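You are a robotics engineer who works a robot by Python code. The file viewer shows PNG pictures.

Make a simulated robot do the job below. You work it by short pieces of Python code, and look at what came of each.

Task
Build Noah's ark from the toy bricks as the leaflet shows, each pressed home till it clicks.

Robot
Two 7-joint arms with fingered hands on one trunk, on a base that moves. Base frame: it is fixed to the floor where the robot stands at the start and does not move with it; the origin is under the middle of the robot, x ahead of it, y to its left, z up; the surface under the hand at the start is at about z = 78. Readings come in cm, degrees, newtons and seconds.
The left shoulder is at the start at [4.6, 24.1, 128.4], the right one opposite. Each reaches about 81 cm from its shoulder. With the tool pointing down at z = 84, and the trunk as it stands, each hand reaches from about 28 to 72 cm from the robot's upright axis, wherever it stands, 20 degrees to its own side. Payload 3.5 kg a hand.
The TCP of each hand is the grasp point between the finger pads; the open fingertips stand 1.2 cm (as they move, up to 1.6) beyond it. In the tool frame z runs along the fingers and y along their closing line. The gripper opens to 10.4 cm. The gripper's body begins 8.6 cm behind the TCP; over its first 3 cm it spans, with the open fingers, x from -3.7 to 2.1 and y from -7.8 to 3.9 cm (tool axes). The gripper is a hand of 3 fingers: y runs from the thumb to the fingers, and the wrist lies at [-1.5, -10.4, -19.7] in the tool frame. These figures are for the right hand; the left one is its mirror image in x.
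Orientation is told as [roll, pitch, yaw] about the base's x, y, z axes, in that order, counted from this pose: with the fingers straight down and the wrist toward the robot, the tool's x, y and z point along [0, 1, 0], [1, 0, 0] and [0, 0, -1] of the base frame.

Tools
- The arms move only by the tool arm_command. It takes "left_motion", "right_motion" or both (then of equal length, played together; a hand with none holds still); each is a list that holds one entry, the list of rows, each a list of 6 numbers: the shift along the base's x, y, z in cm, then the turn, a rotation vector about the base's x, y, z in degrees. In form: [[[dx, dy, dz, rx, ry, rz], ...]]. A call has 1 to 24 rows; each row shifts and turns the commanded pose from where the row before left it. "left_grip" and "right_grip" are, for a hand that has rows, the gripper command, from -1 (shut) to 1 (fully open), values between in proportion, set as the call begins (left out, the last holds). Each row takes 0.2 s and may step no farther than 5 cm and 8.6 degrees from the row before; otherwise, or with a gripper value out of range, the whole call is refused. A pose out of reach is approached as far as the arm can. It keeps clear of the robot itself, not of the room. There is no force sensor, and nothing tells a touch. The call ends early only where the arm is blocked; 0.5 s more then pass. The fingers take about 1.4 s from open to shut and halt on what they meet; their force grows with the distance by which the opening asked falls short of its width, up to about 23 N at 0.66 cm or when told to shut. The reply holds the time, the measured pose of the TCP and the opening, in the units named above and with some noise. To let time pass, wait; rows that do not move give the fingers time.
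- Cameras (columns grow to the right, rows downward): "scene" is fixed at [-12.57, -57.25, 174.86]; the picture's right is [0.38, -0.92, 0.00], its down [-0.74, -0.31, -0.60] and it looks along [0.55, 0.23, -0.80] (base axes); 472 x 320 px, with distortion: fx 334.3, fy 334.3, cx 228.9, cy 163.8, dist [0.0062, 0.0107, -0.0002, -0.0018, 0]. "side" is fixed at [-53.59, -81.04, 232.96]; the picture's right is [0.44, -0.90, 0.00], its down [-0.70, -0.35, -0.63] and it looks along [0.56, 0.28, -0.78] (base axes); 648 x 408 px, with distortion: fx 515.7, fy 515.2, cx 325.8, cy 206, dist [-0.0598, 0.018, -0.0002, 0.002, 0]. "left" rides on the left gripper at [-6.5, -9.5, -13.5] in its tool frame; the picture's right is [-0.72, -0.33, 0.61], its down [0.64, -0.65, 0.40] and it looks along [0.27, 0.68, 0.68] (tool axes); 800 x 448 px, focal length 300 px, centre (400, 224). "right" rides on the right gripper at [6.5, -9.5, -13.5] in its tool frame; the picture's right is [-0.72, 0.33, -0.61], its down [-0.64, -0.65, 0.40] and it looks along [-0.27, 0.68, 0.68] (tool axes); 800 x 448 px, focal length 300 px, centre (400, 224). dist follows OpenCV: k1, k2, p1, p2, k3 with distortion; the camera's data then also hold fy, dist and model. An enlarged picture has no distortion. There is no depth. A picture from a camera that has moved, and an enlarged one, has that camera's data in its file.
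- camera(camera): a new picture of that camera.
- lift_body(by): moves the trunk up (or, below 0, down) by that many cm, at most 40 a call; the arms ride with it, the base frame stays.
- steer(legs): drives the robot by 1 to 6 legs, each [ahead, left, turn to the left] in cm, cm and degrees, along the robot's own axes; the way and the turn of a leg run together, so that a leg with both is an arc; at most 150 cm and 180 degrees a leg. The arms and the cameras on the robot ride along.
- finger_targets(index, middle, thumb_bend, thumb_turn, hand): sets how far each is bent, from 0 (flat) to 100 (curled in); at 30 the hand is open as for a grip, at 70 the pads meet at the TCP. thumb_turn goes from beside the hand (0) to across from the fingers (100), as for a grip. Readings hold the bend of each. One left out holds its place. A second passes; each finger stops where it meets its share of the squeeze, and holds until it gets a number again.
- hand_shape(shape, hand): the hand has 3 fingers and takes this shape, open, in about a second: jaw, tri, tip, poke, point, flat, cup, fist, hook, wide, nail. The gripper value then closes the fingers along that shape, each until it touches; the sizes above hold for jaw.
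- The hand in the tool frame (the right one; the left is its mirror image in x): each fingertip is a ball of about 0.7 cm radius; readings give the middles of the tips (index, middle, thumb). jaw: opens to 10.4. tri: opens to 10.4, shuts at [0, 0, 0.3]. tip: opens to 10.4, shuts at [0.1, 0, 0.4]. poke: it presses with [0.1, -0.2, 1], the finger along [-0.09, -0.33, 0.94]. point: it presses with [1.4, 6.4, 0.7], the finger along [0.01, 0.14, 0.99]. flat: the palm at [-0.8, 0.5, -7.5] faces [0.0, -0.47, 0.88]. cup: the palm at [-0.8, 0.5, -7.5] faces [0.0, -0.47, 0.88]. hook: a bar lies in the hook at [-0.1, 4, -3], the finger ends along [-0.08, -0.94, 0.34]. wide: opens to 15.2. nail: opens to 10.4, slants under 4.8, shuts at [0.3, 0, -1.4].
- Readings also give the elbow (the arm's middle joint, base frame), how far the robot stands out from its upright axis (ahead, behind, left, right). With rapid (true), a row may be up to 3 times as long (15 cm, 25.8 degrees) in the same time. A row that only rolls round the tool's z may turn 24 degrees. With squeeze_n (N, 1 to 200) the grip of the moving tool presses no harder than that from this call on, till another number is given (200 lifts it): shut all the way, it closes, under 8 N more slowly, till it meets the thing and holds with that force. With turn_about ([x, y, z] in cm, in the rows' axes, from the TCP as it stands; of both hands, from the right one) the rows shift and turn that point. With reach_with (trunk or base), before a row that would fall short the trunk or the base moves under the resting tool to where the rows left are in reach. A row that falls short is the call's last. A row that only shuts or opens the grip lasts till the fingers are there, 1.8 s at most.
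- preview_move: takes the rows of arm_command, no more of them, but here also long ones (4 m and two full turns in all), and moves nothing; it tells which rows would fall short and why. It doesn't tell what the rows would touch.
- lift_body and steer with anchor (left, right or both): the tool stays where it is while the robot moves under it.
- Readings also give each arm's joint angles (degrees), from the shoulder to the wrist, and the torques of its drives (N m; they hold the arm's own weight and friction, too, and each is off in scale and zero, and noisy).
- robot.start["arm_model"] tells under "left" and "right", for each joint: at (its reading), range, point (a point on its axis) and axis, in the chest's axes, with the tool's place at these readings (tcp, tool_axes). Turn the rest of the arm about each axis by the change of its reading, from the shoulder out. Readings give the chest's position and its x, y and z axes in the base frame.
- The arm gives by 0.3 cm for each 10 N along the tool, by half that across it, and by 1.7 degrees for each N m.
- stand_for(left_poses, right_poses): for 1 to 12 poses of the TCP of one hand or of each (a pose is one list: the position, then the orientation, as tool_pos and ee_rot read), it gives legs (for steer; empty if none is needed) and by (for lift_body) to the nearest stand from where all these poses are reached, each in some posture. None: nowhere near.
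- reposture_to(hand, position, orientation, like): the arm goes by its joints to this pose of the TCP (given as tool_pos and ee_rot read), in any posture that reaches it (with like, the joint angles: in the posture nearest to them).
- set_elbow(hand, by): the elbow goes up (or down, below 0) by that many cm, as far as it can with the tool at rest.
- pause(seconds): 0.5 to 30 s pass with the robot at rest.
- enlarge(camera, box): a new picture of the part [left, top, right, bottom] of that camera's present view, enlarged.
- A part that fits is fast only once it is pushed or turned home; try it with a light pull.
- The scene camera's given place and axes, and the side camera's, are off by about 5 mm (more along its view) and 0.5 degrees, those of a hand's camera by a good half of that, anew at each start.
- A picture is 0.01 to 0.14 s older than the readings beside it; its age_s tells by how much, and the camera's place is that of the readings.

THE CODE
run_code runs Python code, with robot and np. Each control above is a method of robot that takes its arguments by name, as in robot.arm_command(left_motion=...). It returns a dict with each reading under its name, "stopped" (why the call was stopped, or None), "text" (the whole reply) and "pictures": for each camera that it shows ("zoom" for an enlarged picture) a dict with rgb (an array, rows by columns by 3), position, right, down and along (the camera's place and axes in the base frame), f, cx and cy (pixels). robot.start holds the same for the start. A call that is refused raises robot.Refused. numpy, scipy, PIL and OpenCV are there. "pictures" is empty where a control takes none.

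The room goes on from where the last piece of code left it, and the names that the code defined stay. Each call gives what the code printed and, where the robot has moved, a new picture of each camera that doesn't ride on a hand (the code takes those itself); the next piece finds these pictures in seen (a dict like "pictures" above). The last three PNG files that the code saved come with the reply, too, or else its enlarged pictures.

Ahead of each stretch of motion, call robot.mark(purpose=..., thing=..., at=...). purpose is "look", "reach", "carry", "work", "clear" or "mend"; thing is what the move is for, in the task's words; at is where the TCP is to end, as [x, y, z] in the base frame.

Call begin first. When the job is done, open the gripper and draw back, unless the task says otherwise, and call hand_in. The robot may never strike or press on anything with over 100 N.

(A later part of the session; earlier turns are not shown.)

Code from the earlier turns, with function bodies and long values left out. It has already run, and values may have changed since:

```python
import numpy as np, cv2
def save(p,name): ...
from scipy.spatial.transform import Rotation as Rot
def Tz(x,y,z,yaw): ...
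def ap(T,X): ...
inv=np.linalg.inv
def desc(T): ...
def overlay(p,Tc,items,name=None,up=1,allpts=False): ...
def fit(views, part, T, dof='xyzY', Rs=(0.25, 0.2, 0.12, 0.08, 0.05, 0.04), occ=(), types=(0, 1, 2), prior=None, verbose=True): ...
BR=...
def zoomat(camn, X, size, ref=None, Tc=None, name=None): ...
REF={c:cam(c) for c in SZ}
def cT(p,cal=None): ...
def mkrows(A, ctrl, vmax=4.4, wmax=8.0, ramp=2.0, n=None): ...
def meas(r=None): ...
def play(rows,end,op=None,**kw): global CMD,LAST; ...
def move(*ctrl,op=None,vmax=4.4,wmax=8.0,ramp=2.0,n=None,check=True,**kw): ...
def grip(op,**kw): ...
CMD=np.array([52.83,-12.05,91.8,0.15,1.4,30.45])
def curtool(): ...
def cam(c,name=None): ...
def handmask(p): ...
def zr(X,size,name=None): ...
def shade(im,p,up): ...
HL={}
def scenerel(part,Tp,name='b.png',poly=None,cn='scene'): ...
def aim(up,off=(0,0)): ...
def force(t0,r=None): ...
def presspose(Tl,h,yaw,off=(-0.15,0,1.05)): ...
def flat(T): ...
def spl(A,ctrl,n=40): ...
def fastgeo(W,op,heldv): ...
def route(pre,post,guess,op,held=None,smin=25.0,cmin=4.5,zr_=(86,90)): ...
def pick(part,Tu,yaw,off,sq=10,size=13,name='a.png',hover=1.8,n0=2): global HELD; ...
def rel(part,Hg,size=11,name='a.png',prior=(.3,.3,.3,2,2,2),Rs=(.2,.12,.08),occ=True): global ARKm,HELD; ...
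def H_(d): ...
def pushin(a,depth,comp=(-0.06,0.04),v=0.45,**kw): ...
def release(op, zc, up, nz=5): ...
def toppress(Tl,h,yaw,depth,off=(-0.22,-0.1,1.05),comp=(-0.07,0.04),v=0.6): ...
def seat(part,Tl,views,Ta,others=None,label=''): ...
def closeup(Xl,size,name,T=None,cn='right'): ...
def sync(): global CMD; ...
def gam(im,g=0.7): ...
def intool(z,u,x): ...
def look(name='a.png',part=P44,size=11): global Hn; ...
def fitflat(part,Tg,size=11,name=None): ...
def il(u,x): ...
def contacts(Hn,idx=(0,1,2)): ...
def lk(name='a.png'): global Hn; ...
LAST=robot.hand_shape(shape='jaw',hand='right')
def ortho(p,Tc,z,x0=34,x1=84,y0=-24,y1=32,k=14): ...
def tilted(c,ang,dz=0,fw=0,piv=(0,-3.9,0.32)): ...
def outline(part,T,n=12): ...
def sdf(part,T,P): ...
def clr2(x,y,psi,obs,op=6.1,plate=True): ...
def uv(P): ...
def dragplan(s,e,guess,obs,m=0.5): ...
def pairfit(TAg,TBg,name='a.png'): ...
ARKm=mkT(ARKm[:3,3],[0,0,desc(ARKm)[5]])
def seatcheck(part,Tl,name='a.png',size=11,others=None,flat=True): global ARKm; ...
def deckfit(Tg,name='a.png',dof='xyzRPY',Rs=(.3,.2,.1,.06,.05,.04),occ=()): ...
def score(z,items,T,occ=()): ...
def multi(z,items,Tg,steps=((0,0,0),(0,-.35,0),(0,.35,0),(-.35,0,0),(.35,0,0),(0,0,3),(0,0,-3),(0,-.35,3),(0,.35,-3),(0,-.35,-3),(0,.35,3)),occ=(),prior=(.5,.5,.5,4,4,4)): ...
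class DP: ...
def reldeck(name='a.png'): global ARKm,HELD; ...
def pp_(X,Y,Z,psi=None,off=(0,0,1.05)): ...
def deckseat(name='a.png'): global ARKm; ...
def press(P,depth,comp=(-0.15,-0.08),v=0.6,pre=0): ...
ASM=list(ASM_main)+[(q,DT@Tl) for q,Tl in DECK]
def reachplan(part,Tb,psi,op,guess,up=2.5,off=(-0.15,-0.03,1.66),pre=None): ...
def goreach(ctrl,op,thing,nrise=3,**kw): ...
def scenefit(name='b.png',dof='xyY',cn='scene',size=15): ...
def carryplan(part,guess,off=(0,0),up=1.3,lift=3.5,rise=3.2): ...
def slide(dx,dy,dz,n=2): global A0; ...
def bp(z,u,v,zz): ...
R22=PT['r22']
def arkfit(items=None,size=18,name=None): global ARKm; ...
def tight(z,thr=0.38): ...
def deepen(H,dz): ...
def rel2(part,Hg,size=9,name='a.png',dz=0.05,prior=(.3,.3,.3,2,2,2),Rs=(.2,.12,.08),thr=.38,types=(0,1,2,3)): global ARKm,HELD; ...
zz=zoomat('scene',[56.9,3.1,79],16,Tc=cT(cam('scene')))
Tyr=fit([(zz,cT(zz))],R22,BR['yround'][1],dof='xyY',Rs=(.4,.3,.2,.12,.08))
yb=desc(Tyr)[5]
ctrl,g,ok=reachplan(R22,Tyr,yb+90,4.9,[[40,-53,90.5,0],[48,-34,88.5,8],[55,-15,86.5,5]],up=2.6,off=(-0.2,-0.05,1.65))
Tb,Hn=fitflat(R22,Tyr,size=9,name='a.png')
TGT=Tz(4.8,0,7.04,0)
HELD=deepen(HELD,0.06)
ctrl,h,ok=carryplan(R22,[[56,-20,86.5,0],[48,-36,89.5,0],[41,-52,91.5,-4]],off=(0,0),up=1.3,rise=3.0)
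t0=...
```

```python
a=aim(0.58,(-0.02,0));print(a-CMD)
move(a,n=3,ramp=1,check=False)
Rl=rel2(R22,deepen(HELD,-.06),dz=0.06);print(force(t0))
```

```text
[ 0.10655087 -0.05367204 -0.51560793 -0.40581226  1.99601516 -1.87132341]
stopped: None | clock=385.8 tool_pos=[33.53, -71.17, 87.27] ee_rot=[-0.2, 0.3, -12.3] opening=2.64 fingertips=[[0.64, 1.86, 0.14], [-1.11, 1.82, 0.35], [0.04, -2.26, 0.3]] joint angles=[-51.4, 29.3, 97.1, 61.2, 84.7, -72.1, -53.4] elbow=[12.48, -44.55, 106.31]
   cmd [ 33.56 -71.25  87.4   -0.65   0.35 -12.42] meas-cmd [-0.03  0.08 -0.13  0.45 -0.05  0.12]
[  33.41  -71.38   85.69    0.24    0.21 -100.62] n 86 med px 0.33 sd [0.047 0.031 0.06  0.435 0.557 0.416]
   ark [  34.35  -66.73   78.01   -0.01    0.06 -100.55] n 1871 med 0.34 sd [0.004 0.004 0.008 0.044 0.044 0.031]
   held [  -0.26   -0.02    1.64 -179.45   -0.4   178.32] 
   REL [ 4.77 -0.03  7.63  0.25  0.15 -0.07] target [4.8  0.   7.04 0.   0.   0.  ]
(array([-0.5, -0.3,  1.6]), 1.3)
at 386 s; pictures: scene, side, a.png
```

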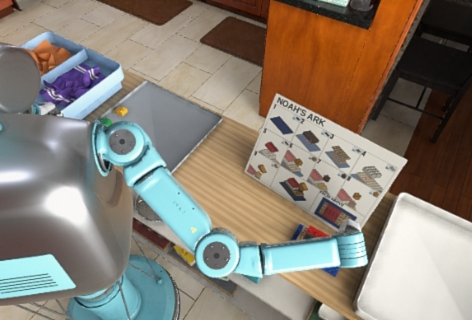

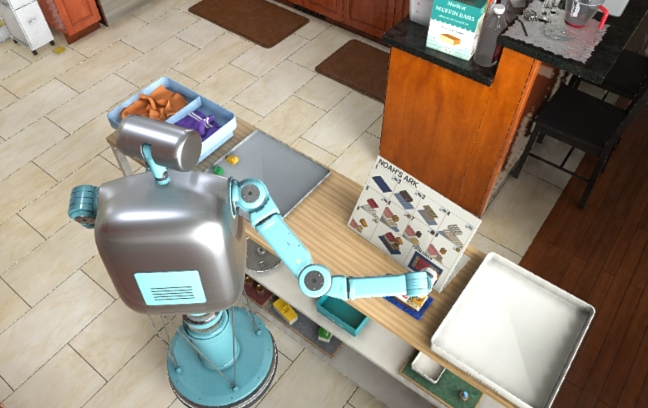

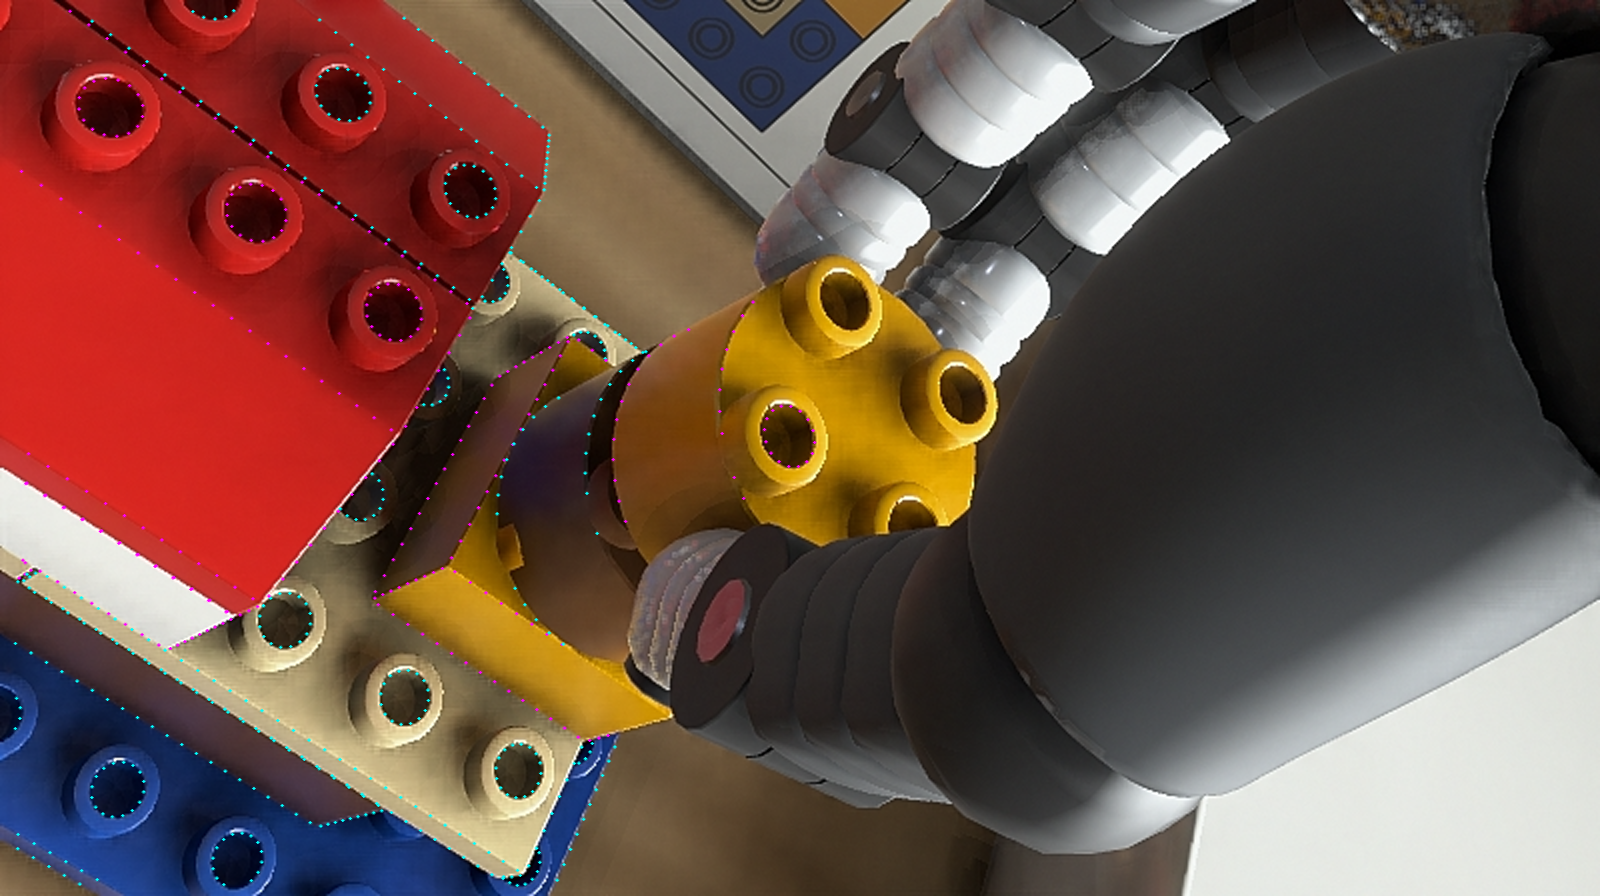

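```python
t0=LAST['right_joint torques']
A0=aim(0.43,(-0.02,-0.03));A0[3:6]=CMD[3:6];print(A0-CMD)
pushin(A0,0.55,comp=(-0.06,0.04))
Rl=rel2(R22,deepen(HELD,-.06),dz=0.06)
```

```text
[ 0.01055333 -0.00475203 -0.15825781  0.          0.          0.        ]
stopped: None | clock=387.2 tool_pos=[33.48, -71.26, 86.83] ee_rot=[-0.4, 0.1, -12.5] opening=2.67 fingertips=[[0.64, 1.86, 0.14], [-1.11, 1.82, 0.35], [-0.06, -2.14, 0.31]] joint angles=[-51.0, 29.3, 96.8, 60.7, 84.7, -71.7, -54.0] elbow=[12.3, -44.36, 105.72]
   cmd [ 33.54 -71.23  86.69  -0.65   0.35 -12.42] meas-cmd [-0.06 -0.03  0.14  0.25 -0.25 -0.08]
   force (array([ 2.5, -0.9, -6.2]), -4.1)
[  33.36  -71.42   85.33    0.04   -0.2  -101.31] n 85 med px 0.37 sd [0.053 0.036 0.068 0.462 0.574 0.382]
   ark [  34.31  -66.74   77.95    0.12   -0.07 -101.2 ] n 1842 med 0.34 sd [0.004 0.004 0.008 0.043 0.05  0.03 ]
   held [  -0.2    -0.04    1.56 -179.85   -0.2   178.81] 
   REL [ 4.82  0.04  7.32 -0.08 -0.13 -0.12] target [4.8  0.   7.04 0.   0.   0.  ]
at 387 s; pictures: scene, side, a.png
```

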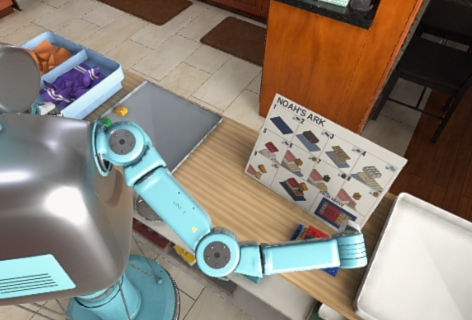

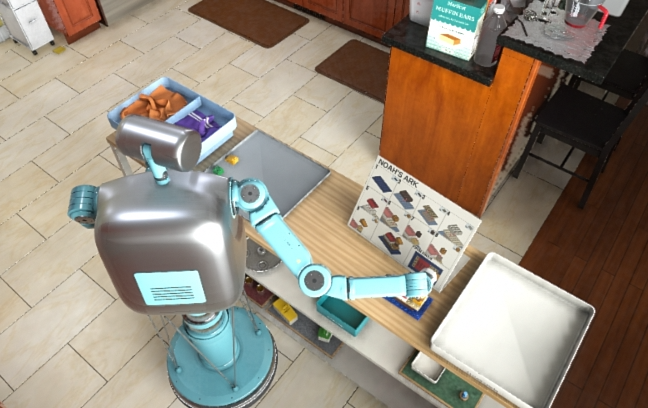

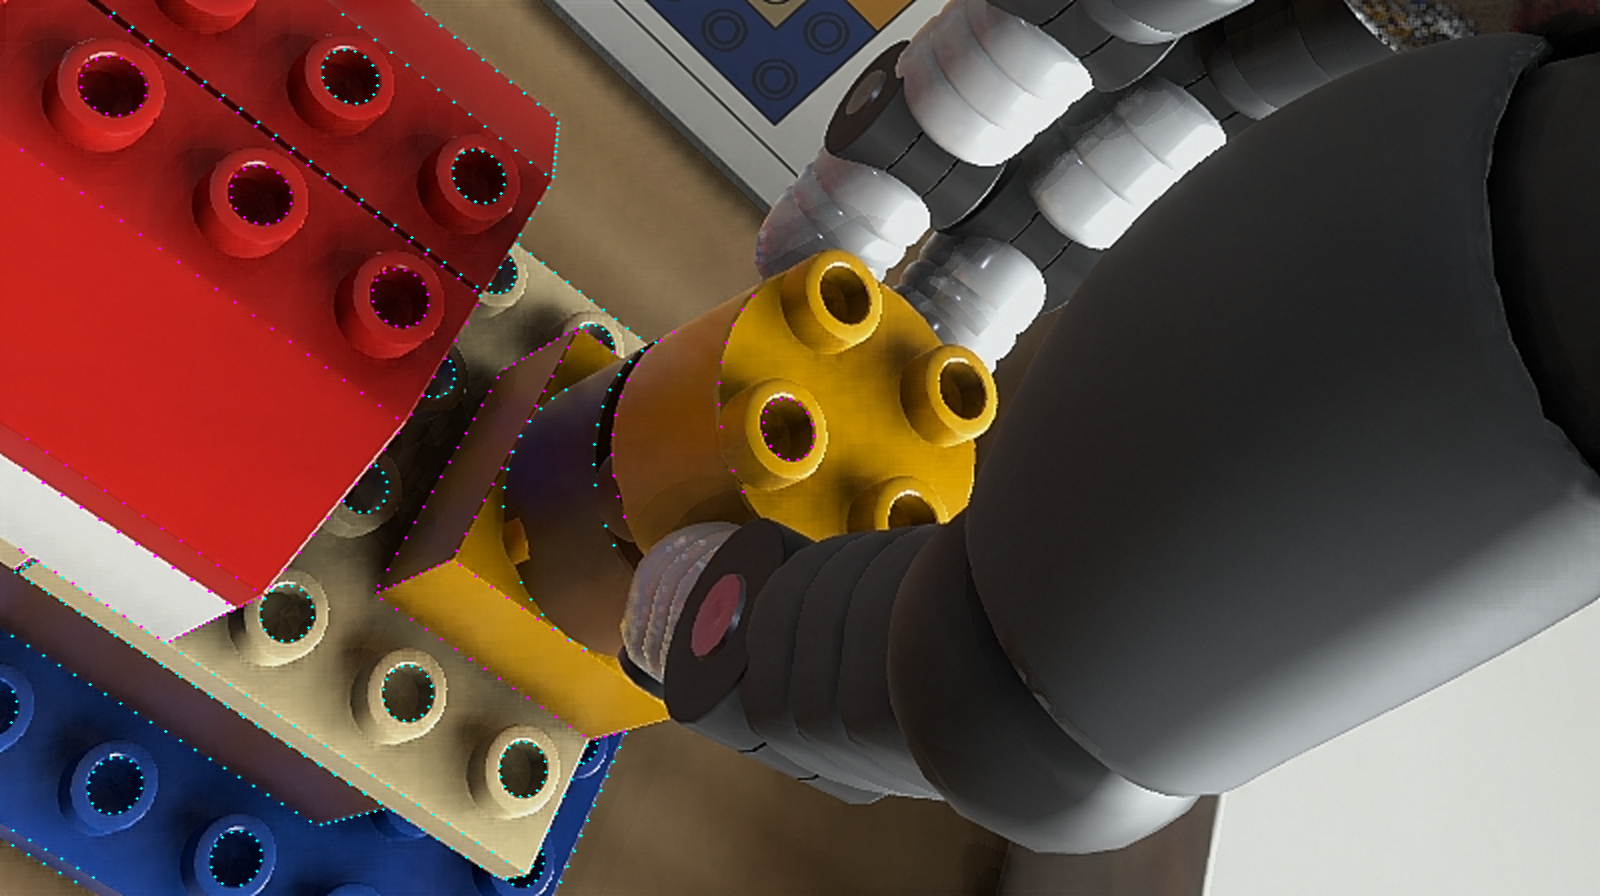

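```python
ARK=Tz(34.33,-66.72,77.98,-101.15)
P=pp_(4.76,-0.1,8.93,psi=-11.5,off=(-0.2,0.05,1.05));print(P)
robot.mark(purpose='work',thing='yellow round brick',at=[round(v,1) for v in P[:3]])
release(4.2,86.92,[P+[0,0,1.1,0,0,0]],nz=2)
t0=LAST['right_joint torques']
grip(0,squeeze_n=200)
print(np.round(ap(inv(ARK)@curtool(),LAST['right_fingertips']),2))
if LAST['right_opening']<0.3:
    press(P,1.35,comp=(-0.06,-0.07))
    cam('right');closeup([4.3,-.5,7],6,'b.png',T=ARK)
```

```text
[ 33.30228454 -71.16486043  88.365        0.           0.         -11.5       ]
stopped: None | clock=387.8 tool_pos=[33.48, -71.26, 86.87] ee_rot=[-0.4, 0.2, -12.5] opening=2.67 fingertips=[[0.64, 1.86, 0.14], [-1.11, 1.82, 0.35], [-0.06, -2.14, 0.31]] joint angles=[-51.1, 29.3, 96.8, 60.8, 84.6, -71.8, -53.9] elbow=[12.3, -44.36, 105.72]
   cmd [ 33.57 -71.25  86.92  -0.65   0.35 -12.42] meas-cmd [-0.09 -0.01 -0.05  0.25 -0.15 -0.08]
stopped: None | clock=390.3 tool_pos=[33.28, -70.98, 89.43] ee_rot=[0.0, -0.1, -11.9] opening=4.08 fingertips=[[0.57, 2.9, 0.45], [-1.12, 2.83, 0.35], [-0.06, -2.73, 0.29]] joint angles=[-53.5, 29.2, 99.2, 62.7, 86.1, -74.2, -52.3] elbow=[11.89, -44.6, 106.63]
   cmd [ 33.3  -71.16  89.46   0.     0.   -11.5 ] meas-cmd [-0.02  0.18 -0.03  0.   -0.1  -0.4 ]
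stopped: None | clock=392.5 tool_pos=[33.28, -70.99, 89.42] ee_rot=[-0.1, -0.1, -11.9] opening=0.0 fingertips=[[0.6, 0.62, 0.44], [-1.1, 0.31, 0.42], [-0.02, -0.47, 0.3]] joint angles=[-53.5, 29.2, 99.2, 62.6, 86.1, -74.2, -52.4] elbow=[11.94, -44.72, 106.8]
   cmd [ 33.3  -71.16  89.46   0.     0.   -11.5 ] meas-cmd [-0.02  0.17 -0.04 -0.1  -0.1  -0.4 ]
[[ 3.8   0.42 11.  ]
 [ 5.5   0.09 11.02]
 [ 4.41 -0.67 11.14]]
stopped: None | clock=394.2 tool_pos=[33.58, -71.1, 88.46] ee_rot=[-0.4, -1.3, -11.9] opening=0.0 fingertips=[[0.6, 0.56, 0.32], [-1.06, 0.02, 0.27], [-0.14, 0.02, 0.19]] joint angles=[-51.8, 29.2, 98.5, 61.5, 86.1, -72.7, -54.2] elbow=[12.0, -44.32, 106.41]
   cmd [ 33.23 -71.07  87.02   0.     0.   -11.5 ] meas-cmd [ 0.35 -0.03  1.44 -0.4  -1.3  -0.4 ]
   force (array([ -0.7,   3.2, -28.7]), -30.2)
at 394 s; pictures: scene, side, b.png
```

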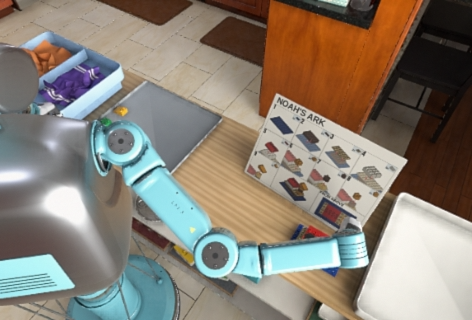

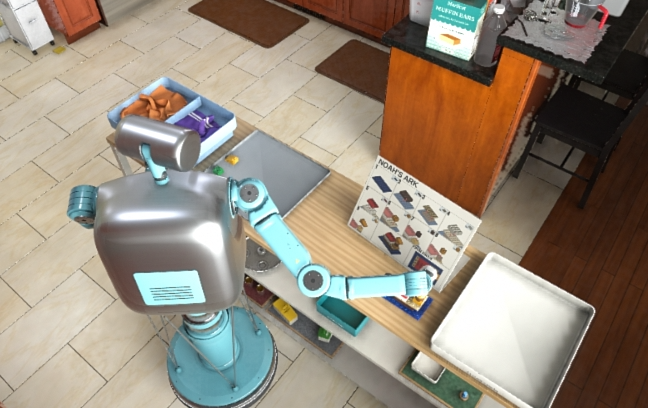

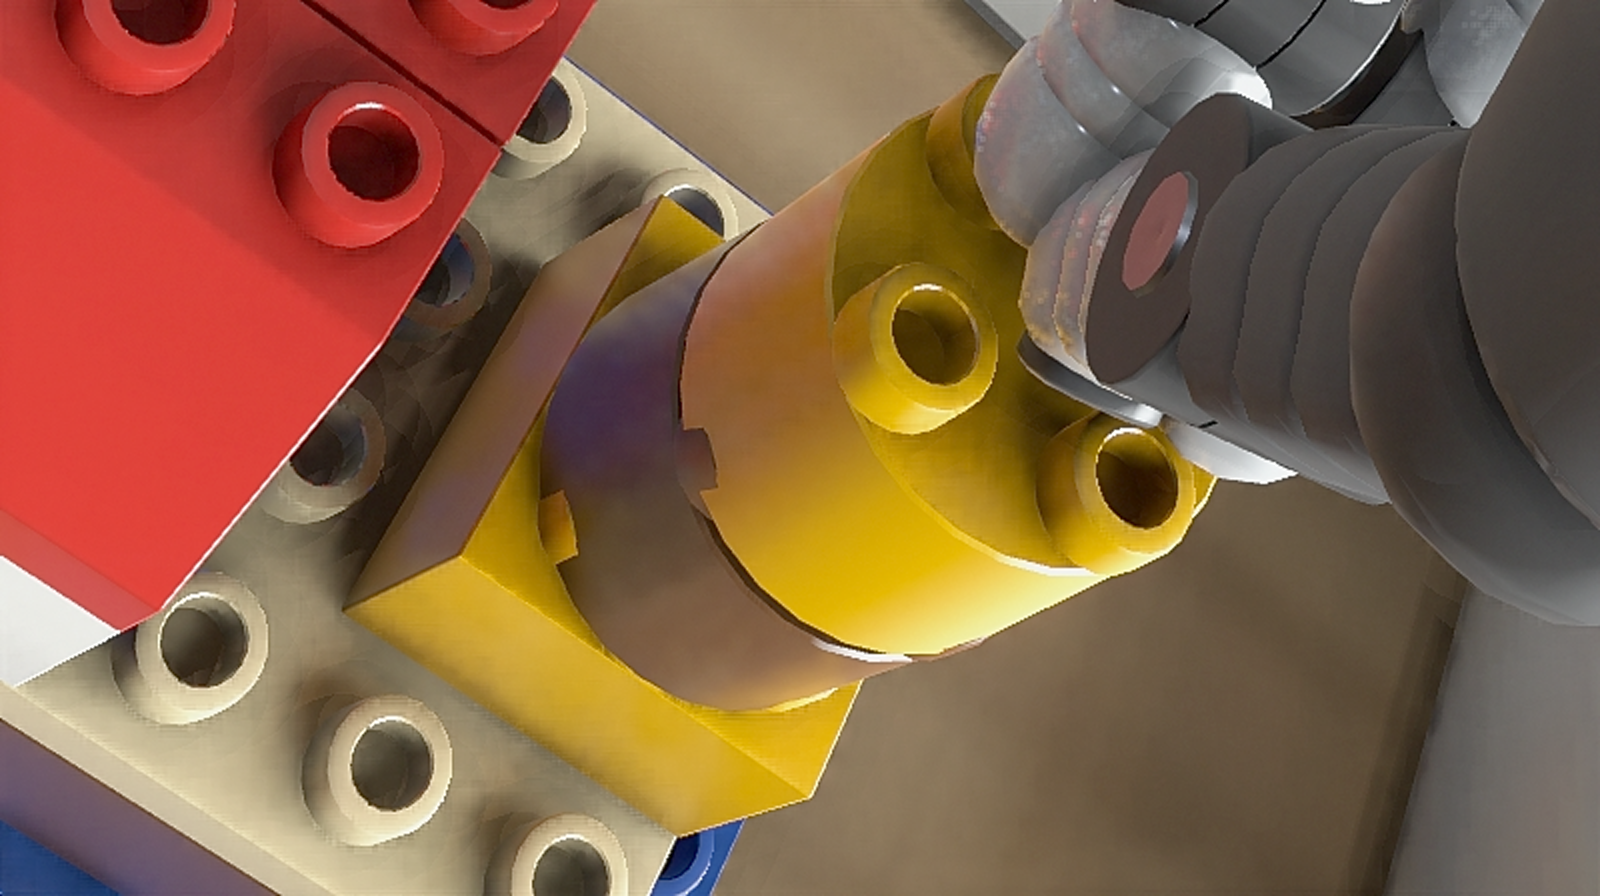

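```python
g=seatcheck(R22,TGT,'a.png',size=9);print(np.round(ap(inv(ARKm)@curtool(),LAST['right_fingertips']),2))
closeup([4.3,-1.3,7],2.5,'a.png')
z=zoomat('right',ap(ARKm,[4.6,-1,7.3]),4.5,Tc=cT(REF['right']));z=handmask(z);z['mask'][:]=False
save(overlay(z,cT(z),[(q,ARKm@Tl) for q,Tl in ASM[-2:]]+[(R22,ARKm@TGT)],None,2),'b.png')
```

```text
ark [  34.31  -66.67   77.97   -0.1    -0.08 -101.09] n 1910 med 0.33 sd [0.004 0.004 0.009 0.046 0.048 0.03 ]
   seat  [ 4.8   0.    6.99 -1.55 -0.19  0.  ] gap min/max [-0.074 -0.025]
   in tool [ -0.28  -0.2    3.45 178.61  -0.34 179.18]
[[ 3.91  0.7  10.18]
 [ 5.56  0.13 10.23]
 [ 4.64  0.14 10.3 ]]
at 394 s; pictures: a.png, b.png
```

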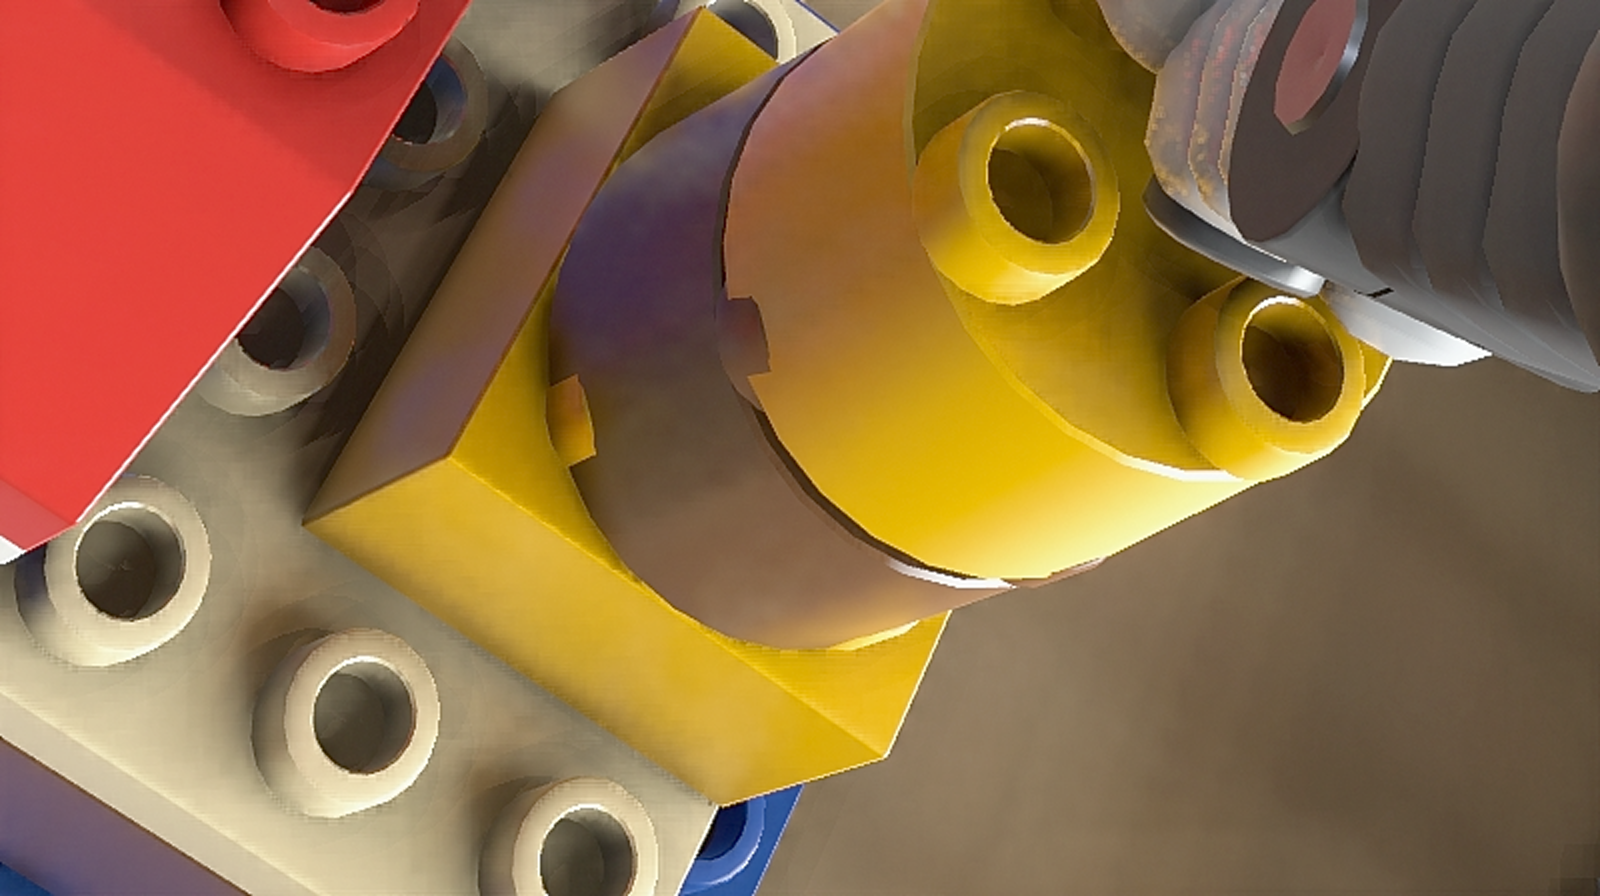

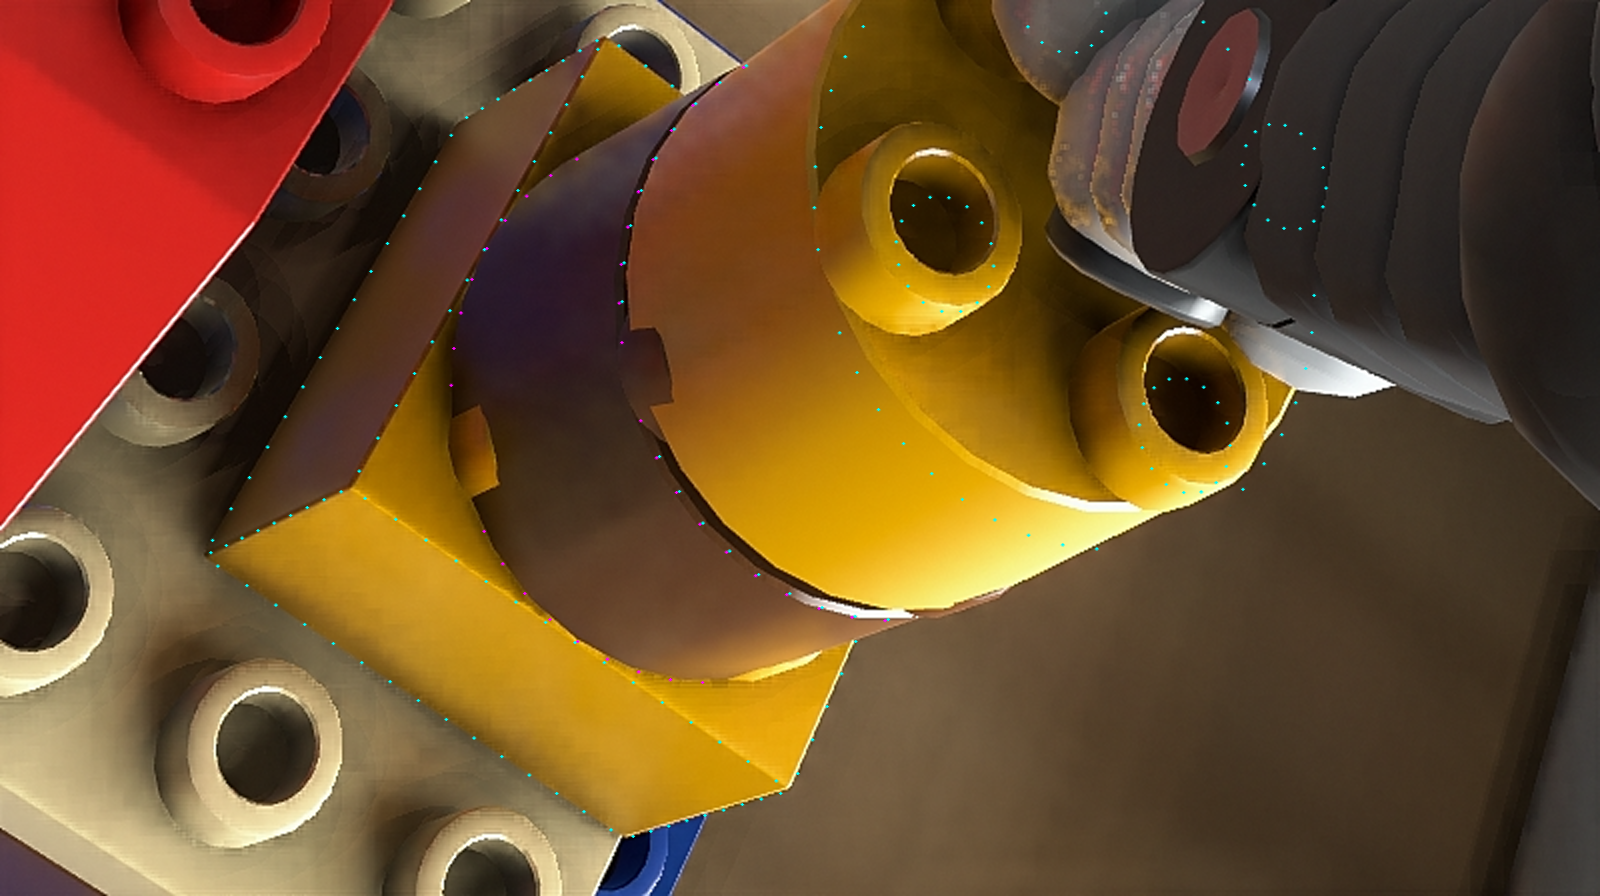

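```python
z=HL['z']
Tt=Tz(4.8,0.0,7.17,0);Tt[:3,:3]=Rot.from_euler('x',-5,degrees=True).as_matrix()
oc=[(q,ARKm@Tl) for q,Tl in ASM]
T=fit([(z,cT(z))],R22,ARKm@Tt,dof='xyzRPY',occ=oc,Rs=(.15,.1,.06,.05),types=(0,1),prior=(.1,.1,.3,5,5,2));print(desc(inv(ARKm)@T))
ARK=Tz(34.31,-66.67,77.98,-101.1)
P=pp_(4.8,-0.75,8.93,psi=-11.5,off=(-0.2,0.1,1.05));print(P)
u=CMD.copy();u[:2]=(CMD[:2]+meas()[:2])/2;u[2]=P[2]+1.0
r1,W=mkrows(CMD,[u],n=3,ramp=1);r2,W2=mkrows(u,[P+[0,0,0.85,0,0,0]],n=2,ramp=.5);play(r1+r2,W2[-1])
T=arkfit(ASM,name='a.png')
print(np.round(ap(inv(ARKm)@curtool(),LAST['right_fingertips']),2))
closeup([4.6,-.5,7.8],6,'b.png')
```

```text
[ 33.46 -71.52  85.13  -2.26  -6.61 -99.64] n 29 med px 0.36 sd [0.167 0.099 0.348 3.096 3.02  1.091]
[ 4.94  0.08  7.15 -2.16 -6.54  1.44]
[ 32.59180618 -71.01989158  88.365        0.           0.         -11.5       ]
stopped: None | clock=395.8 tool_pos=[32.6, -70.97, 89.22] ee_rot=[-0.1, -0.2, -11.9] opening=0.0 fingertips=[[0.86, -0.28, 0.04], [-1.05, -0.28, -0.02], [0.1, 1.17, -0.31]] joint angles=[-53.4, 28.1, 99.4, 63.1, 86.2, -74.3, -53.0] elbow=[11.5, -44.02, 106.52]
   cmd [ 32.59 -71.02  89.21   0.     0.   -11.5 ] meas-cmd [ 0.01  0.05  0.01 -0.1  -0.2  -0.4 ]
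   ark [  34.37  -66.61   78.08    0.09   -0.12 -101.3 ] n 1407 med 0.3 sd [0.004 0.004 0.011 0.053 0.055 0.033]
   scores [1040, 1033, 1027, 1027, 1025, 542, 467, 384, 369, 360, 349] 1193
[[ 3.78 -1.13 11.1 ]
 [ 5.69 -1.15 11.16]
 [ 4.55  0.31 11.45]]
at 396 s; pictures: scene, side, a.png, b.png
```

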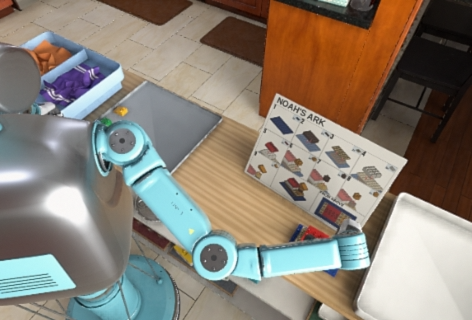

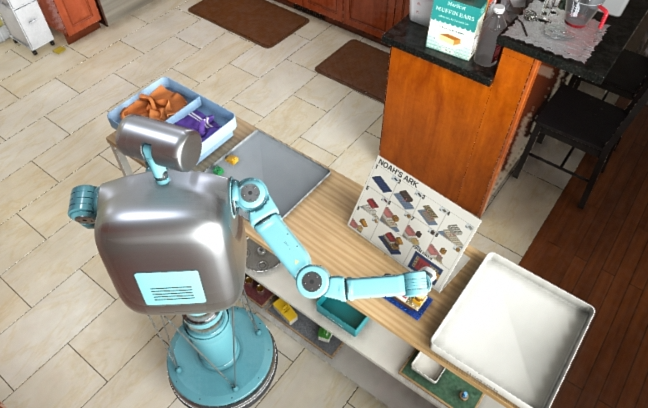

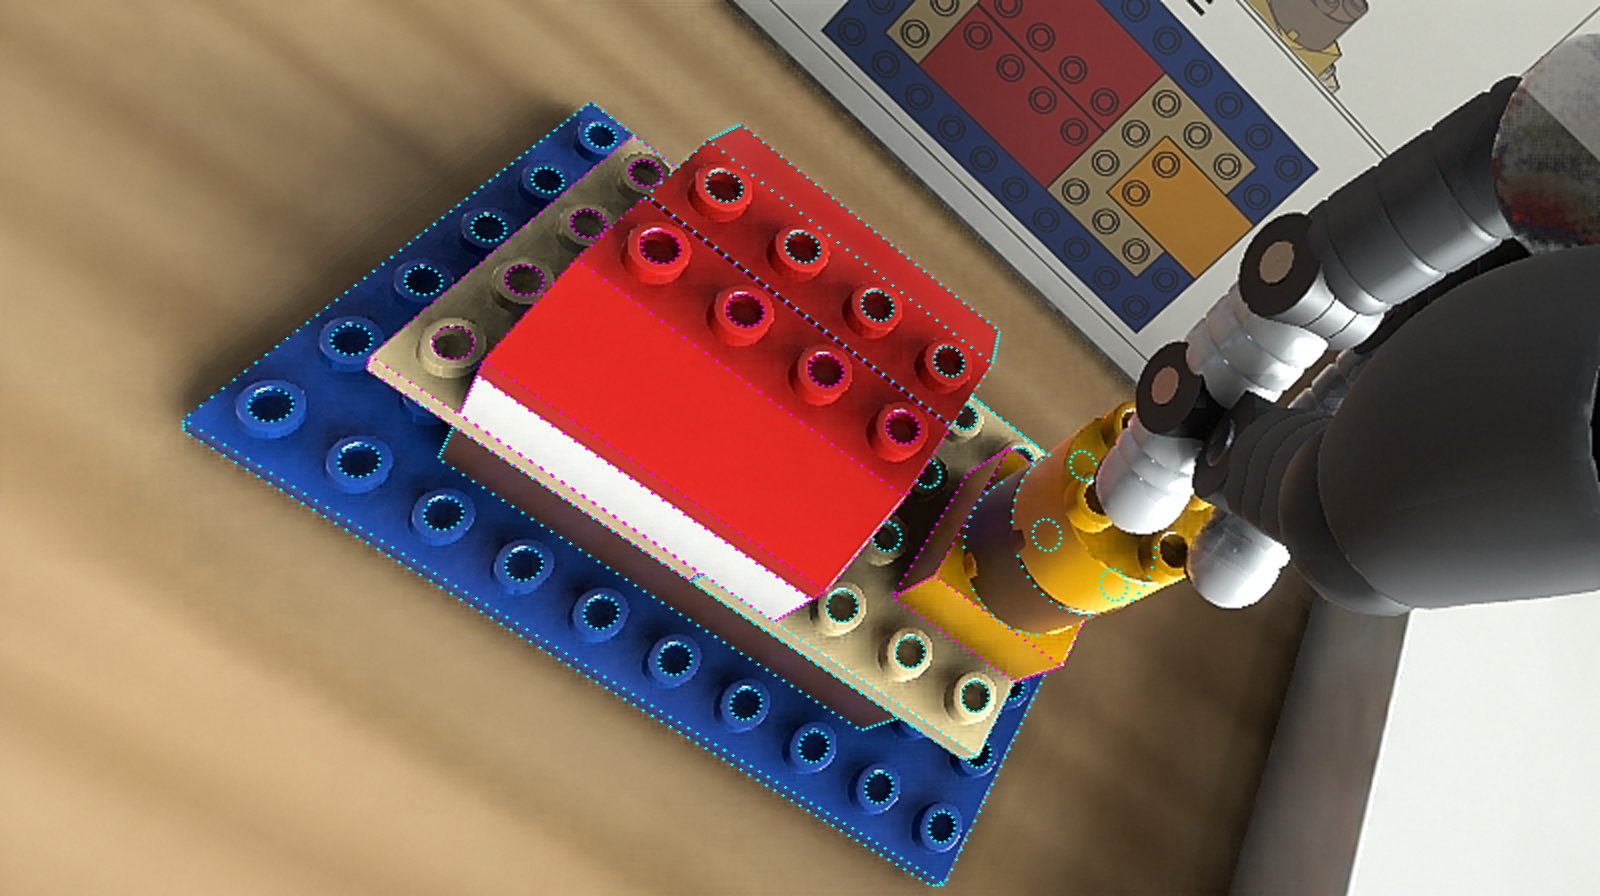

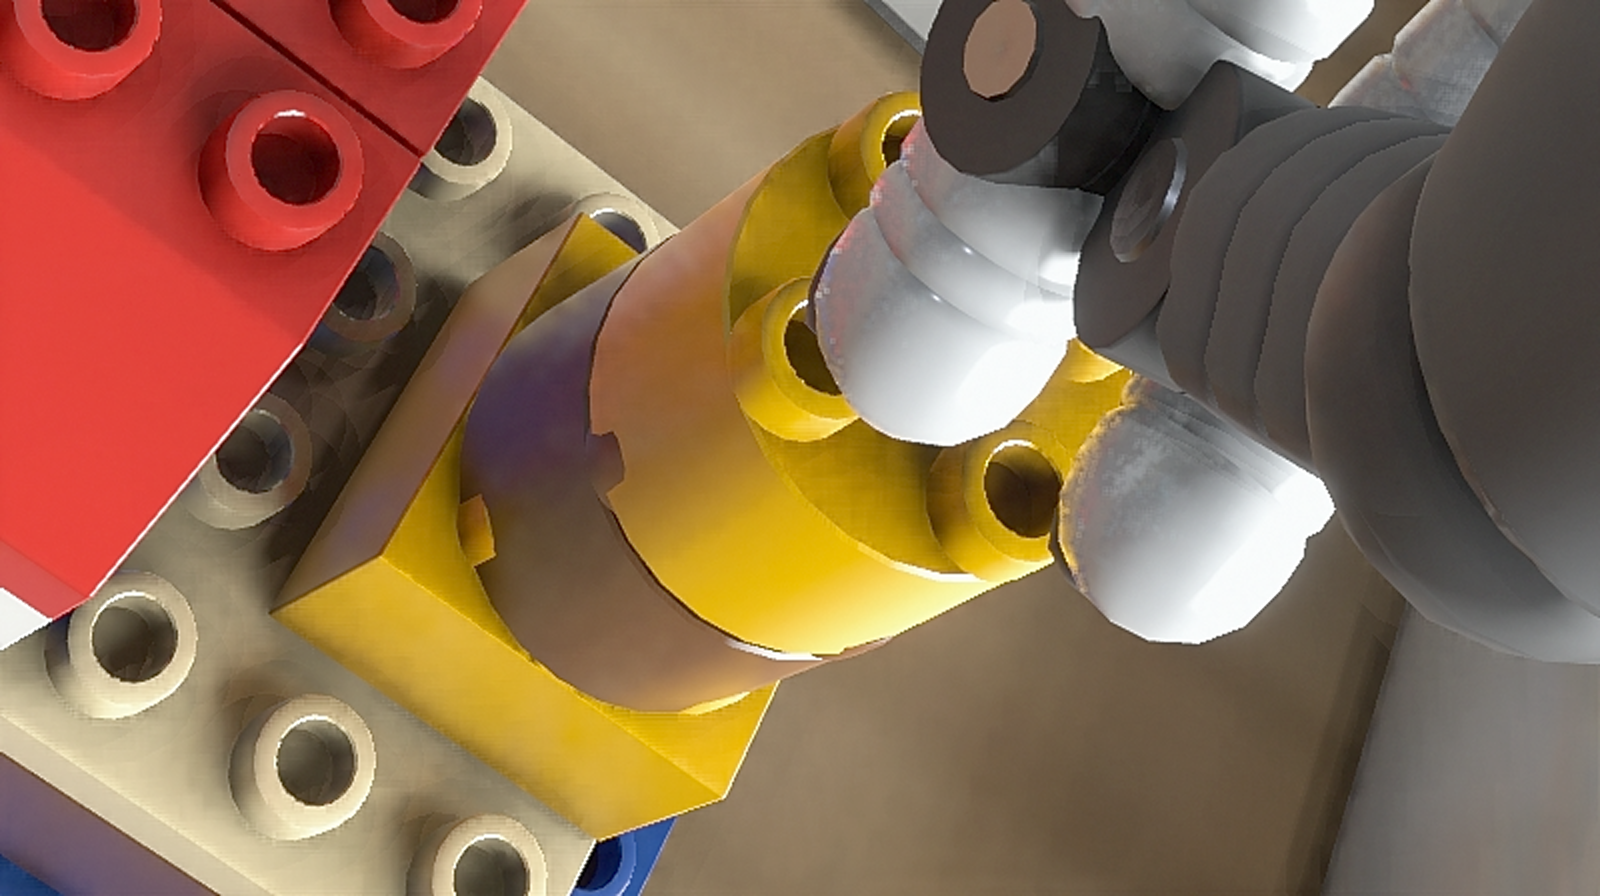

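```python
ARK=Tz(34.37,-66.61,77.98,-101.3)
d=ARK[:3,:3]@np.array([0.04,-0.1,0]);P=CMD+np.r_[d,0,0,0];P[2]=88.45
move(P+[0,0,0.8,0,0,0],op=1.6,n=3,ramp=.5,check=False);t0=LAST['right_joint torques']
grip(0,squeeze_n=200)
tp=ap(inv(ARK)@curtool(),LAST['right_fingertips']);print(np.round(tp,2))
if LAST['right_opening']<0.3 and tp[2,1]<tp[:2,1].min()-0.3:
    P=P+np.r_[ARK[:3,:3]@np.array([4.8-tp[:2,0].mean()-0.05,-0.6-tp[:2,1].mean(),0]),0,0,0]
    press(P,1.05,comp=(-0.05,-0.08))
    cam('right');T=arkfit(ASM);print(np.round(ap(inv(ARKm)@curtool(),LAST['right_fingertips']),2))
    z=zoomat('right',ap(ARKm,[4.6,-1,7.0]),5.5,Tc=cT(REF['right']));z=handmask(z);z['mask'][:]=False
    save(overlay(z,cT(z),[(q,ARKm@Tl) for q,Tl in ASM[-2:]]+[(R22,ARKm@TGT)],None,2),'b.png')
```

```text
stopped: None | clock=401.3 tool_pos=[32.64, -70.97, 89.22] ee_rot=[-0.1, -0.2, -11.9] opening=0.76 fingertips=[[0.64, 0.0, -0.12], [-1.12, -0.31, -0.41], [-0.08, 0.98, -0.62]] joint angles=[-53.4, 28.1, 99.4, 63.1, 86.2, -74.3, -53.0] elbow=[11.5, -44.02, 106.52]
   cmd [ 32.49 -71.04  89.25   0.     0.   -11.5 ] meas-cmd [ 0.15  0.07 -0.03 -0.1  -0.2  -0.4 ]
stopped: None | clock=402.4 tool_pos=[32.63, -70.97, 89.22] ee_rot=[-0.1, -0.2, -11.9] opening=0.0 fingertips=[[0.56, 0.07, 0.1], [-0.99, -0.52, -0.2], [-0.1, 1.01, -0.32]] joint angles=[-53.4, 28.1, 99.4, 63.1, 86.2, -74.3, -53.0] elbow=[11.5, -44.02, 106.52]
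   cmd [ 32.49 -71.04  89.25   0.     0.   -11.5 ] meas-cmd [ 0.14  0.07 -0.03 -0.1  -0.2  -0.4 ]
[[ 4.06 -0.78 11.14]
 [ 5.6  -1.38 11.44]
 [ 4.73  0.16 11.56]]
at 402 s; pictures: scene, side
```

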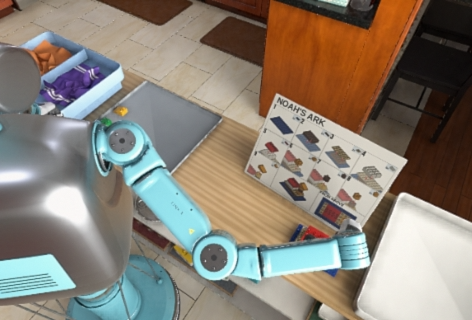

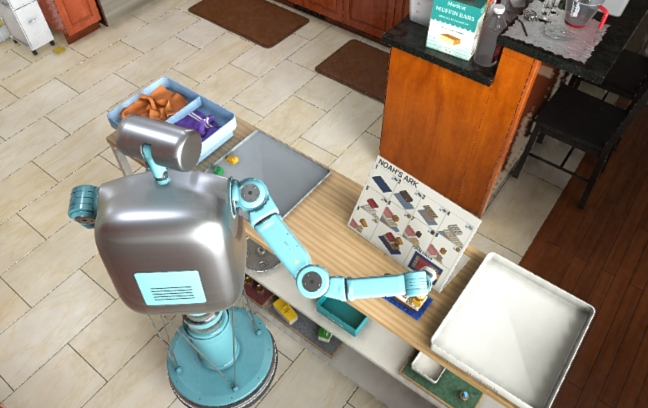

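```python
robot.mark(purpose='mend',thing='yellow round brick',at=[round(v,1) for v in P[:3]])
move(P+[0,0,1.3,0,0,0],op=4.2,n=2,ramp=.5,check=False)
if LAST['right_opening']<3.0: grip(4.2)
print(LAST['right_fingertips'])
```

```text
stopped: None | clock=403.4 tool_pos=[32.43, -70.81, 89.7] ee_rot=[-0.1, -0.2, -11.9] opening=1.53 fingertips=[[0.7, 0.31, -0.28], [-1.14, 0.01, -0.84], [0.06, 1.01, -0.75]] joint angles=[-54.0, 27.9, 99.9, 63.8, 86.5, -74.8, -52.5] elbow=[11.03, -44.35, 106.96]
   cmd [ 32.49 -71.04  89.75   0.     0.   -11.5 ] meas-cmd [-0.06  0.23 -0.05 -0.1  -0.2  -0.4 ]
stopped: None | clock=403.9 tool_pos=[32.41, -70.81, 89.67] ee_rot=[-0.1, -0.2, -11.9] opening=1.57 fingertips=[[0.7, 0.31, -0.28], [-1.14, 0.01, -0.84], [-0.01, 1.0, -0.81]] joint angles=[-54.0, 27.9, 99.9, 63.7, 86.5, -74.8, -52.5] elbow=[11.03, -44.35, 106.96]
   cmd [ 32.49 -71.04  89.75   0.     0.   -11.5 ] meas-cmd [-0.08  0.23 -0.08 -0.1  -0.2  -0.4 ]
[[0.7, 0.31, -0.28], [-1.14, 0.01, -0.84], [-0.01, 1.0, -0.81]]
at 404 s; pictures: scene, side
```

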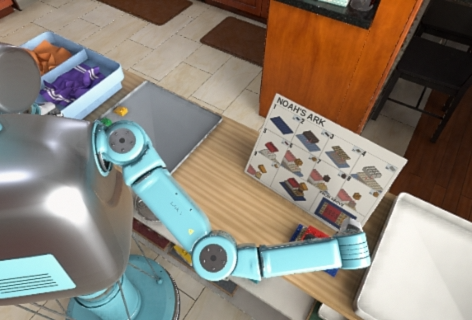

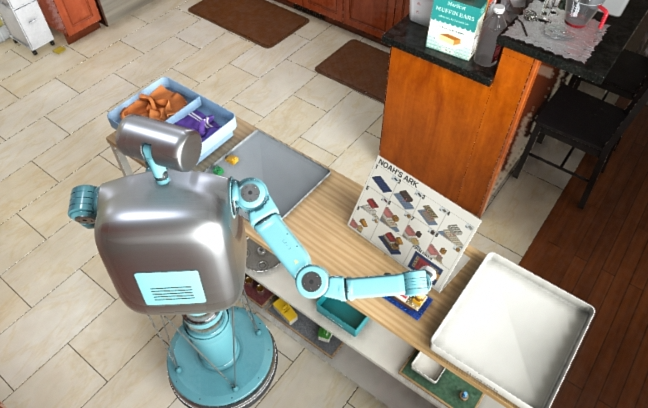

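```python
print(LAST['text'])
cam('right');z=zoomat('right',ap(curtool(),[0,0,-2]),11,Tc=cT(REF['right']));save(cv2.resize(gam(z['rgb']) if False else np.clip((z['rgb']/255.)**0.6*255,0,255).astype(np.uint8),None,fx=2,fy=2,interpolation=cv2.INTER_CUBIC),'a.png')
z=zoomat('side',meas()[:3],12,Tc=cT(cam('side')));save(cv2.resize(z['rgb'],None,fx=2,fy=2,interpolation=cv2.INTER_CUBIC),'b.png')
```

```text
clock: 403.9
left_tool_pos: [35.73, 24.52, 92.12]
left_ee_rot: [-0.1, 0.1, 30.3]
left_opening: 10.36
left_shape: jaw
left_bend: [30.0, 30.0, 30.0, 97.0]
left_fingertips: [[-0.58, 5.77, 0.31], [1.13, 5.9, 0.42], [0.03, -5.95, 0.2]]
left_joint angles: [21.7, -7.4, -34.8, 132.6, -20.9, -115.1, 21.4]
left_joint torques: [5.61, -3.92, -0.54, 2.98, -0.19, 0.45, -0.04]
left_elbow: [8.72, 22.92, 89.92]
right_tool_pos: [32.41, -70.81, 89.67]
right_ee_rot: [-0.1, -0.2, -11.9]
right_opening: 1.57
right_shape: jaw
right_bend: [73.0, 75.0, 79.0, 100.0]
right_fingertips: [[0.7, 0.31, -0.28], [-1.14, 0.01, -0.84], [-0.01, 1.0, -0.81]]
right_joint angles: [-54.0, 27.9, 99.9, 63.7, 86.5, -74.8, -52.5]
right_joint torques: [-9.04, 5.76, 5.05, 3.62, 0.52, 0.26, -0.03]
right_elbow: [11.03, -44.35, 106.96]
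right joints allow a turn about the tool's z of: [180.0, -30.0]
trunk travel left (down, up): [-27.9, 47.5]
robot x, y, heading: [3.83, -1.51, 30.5]
stands out: [48.1, 24.7, 30.0, 79.1]
chest position: [8.47, 1.1, 118.55]
chest axes: [[0.8537, 0.5002, -0.1448], [-0.5055, 0.8628, 0.0], [0.125, 0.0732, 0.9895]]
at 407 s; pictures: a.png, b.png
```

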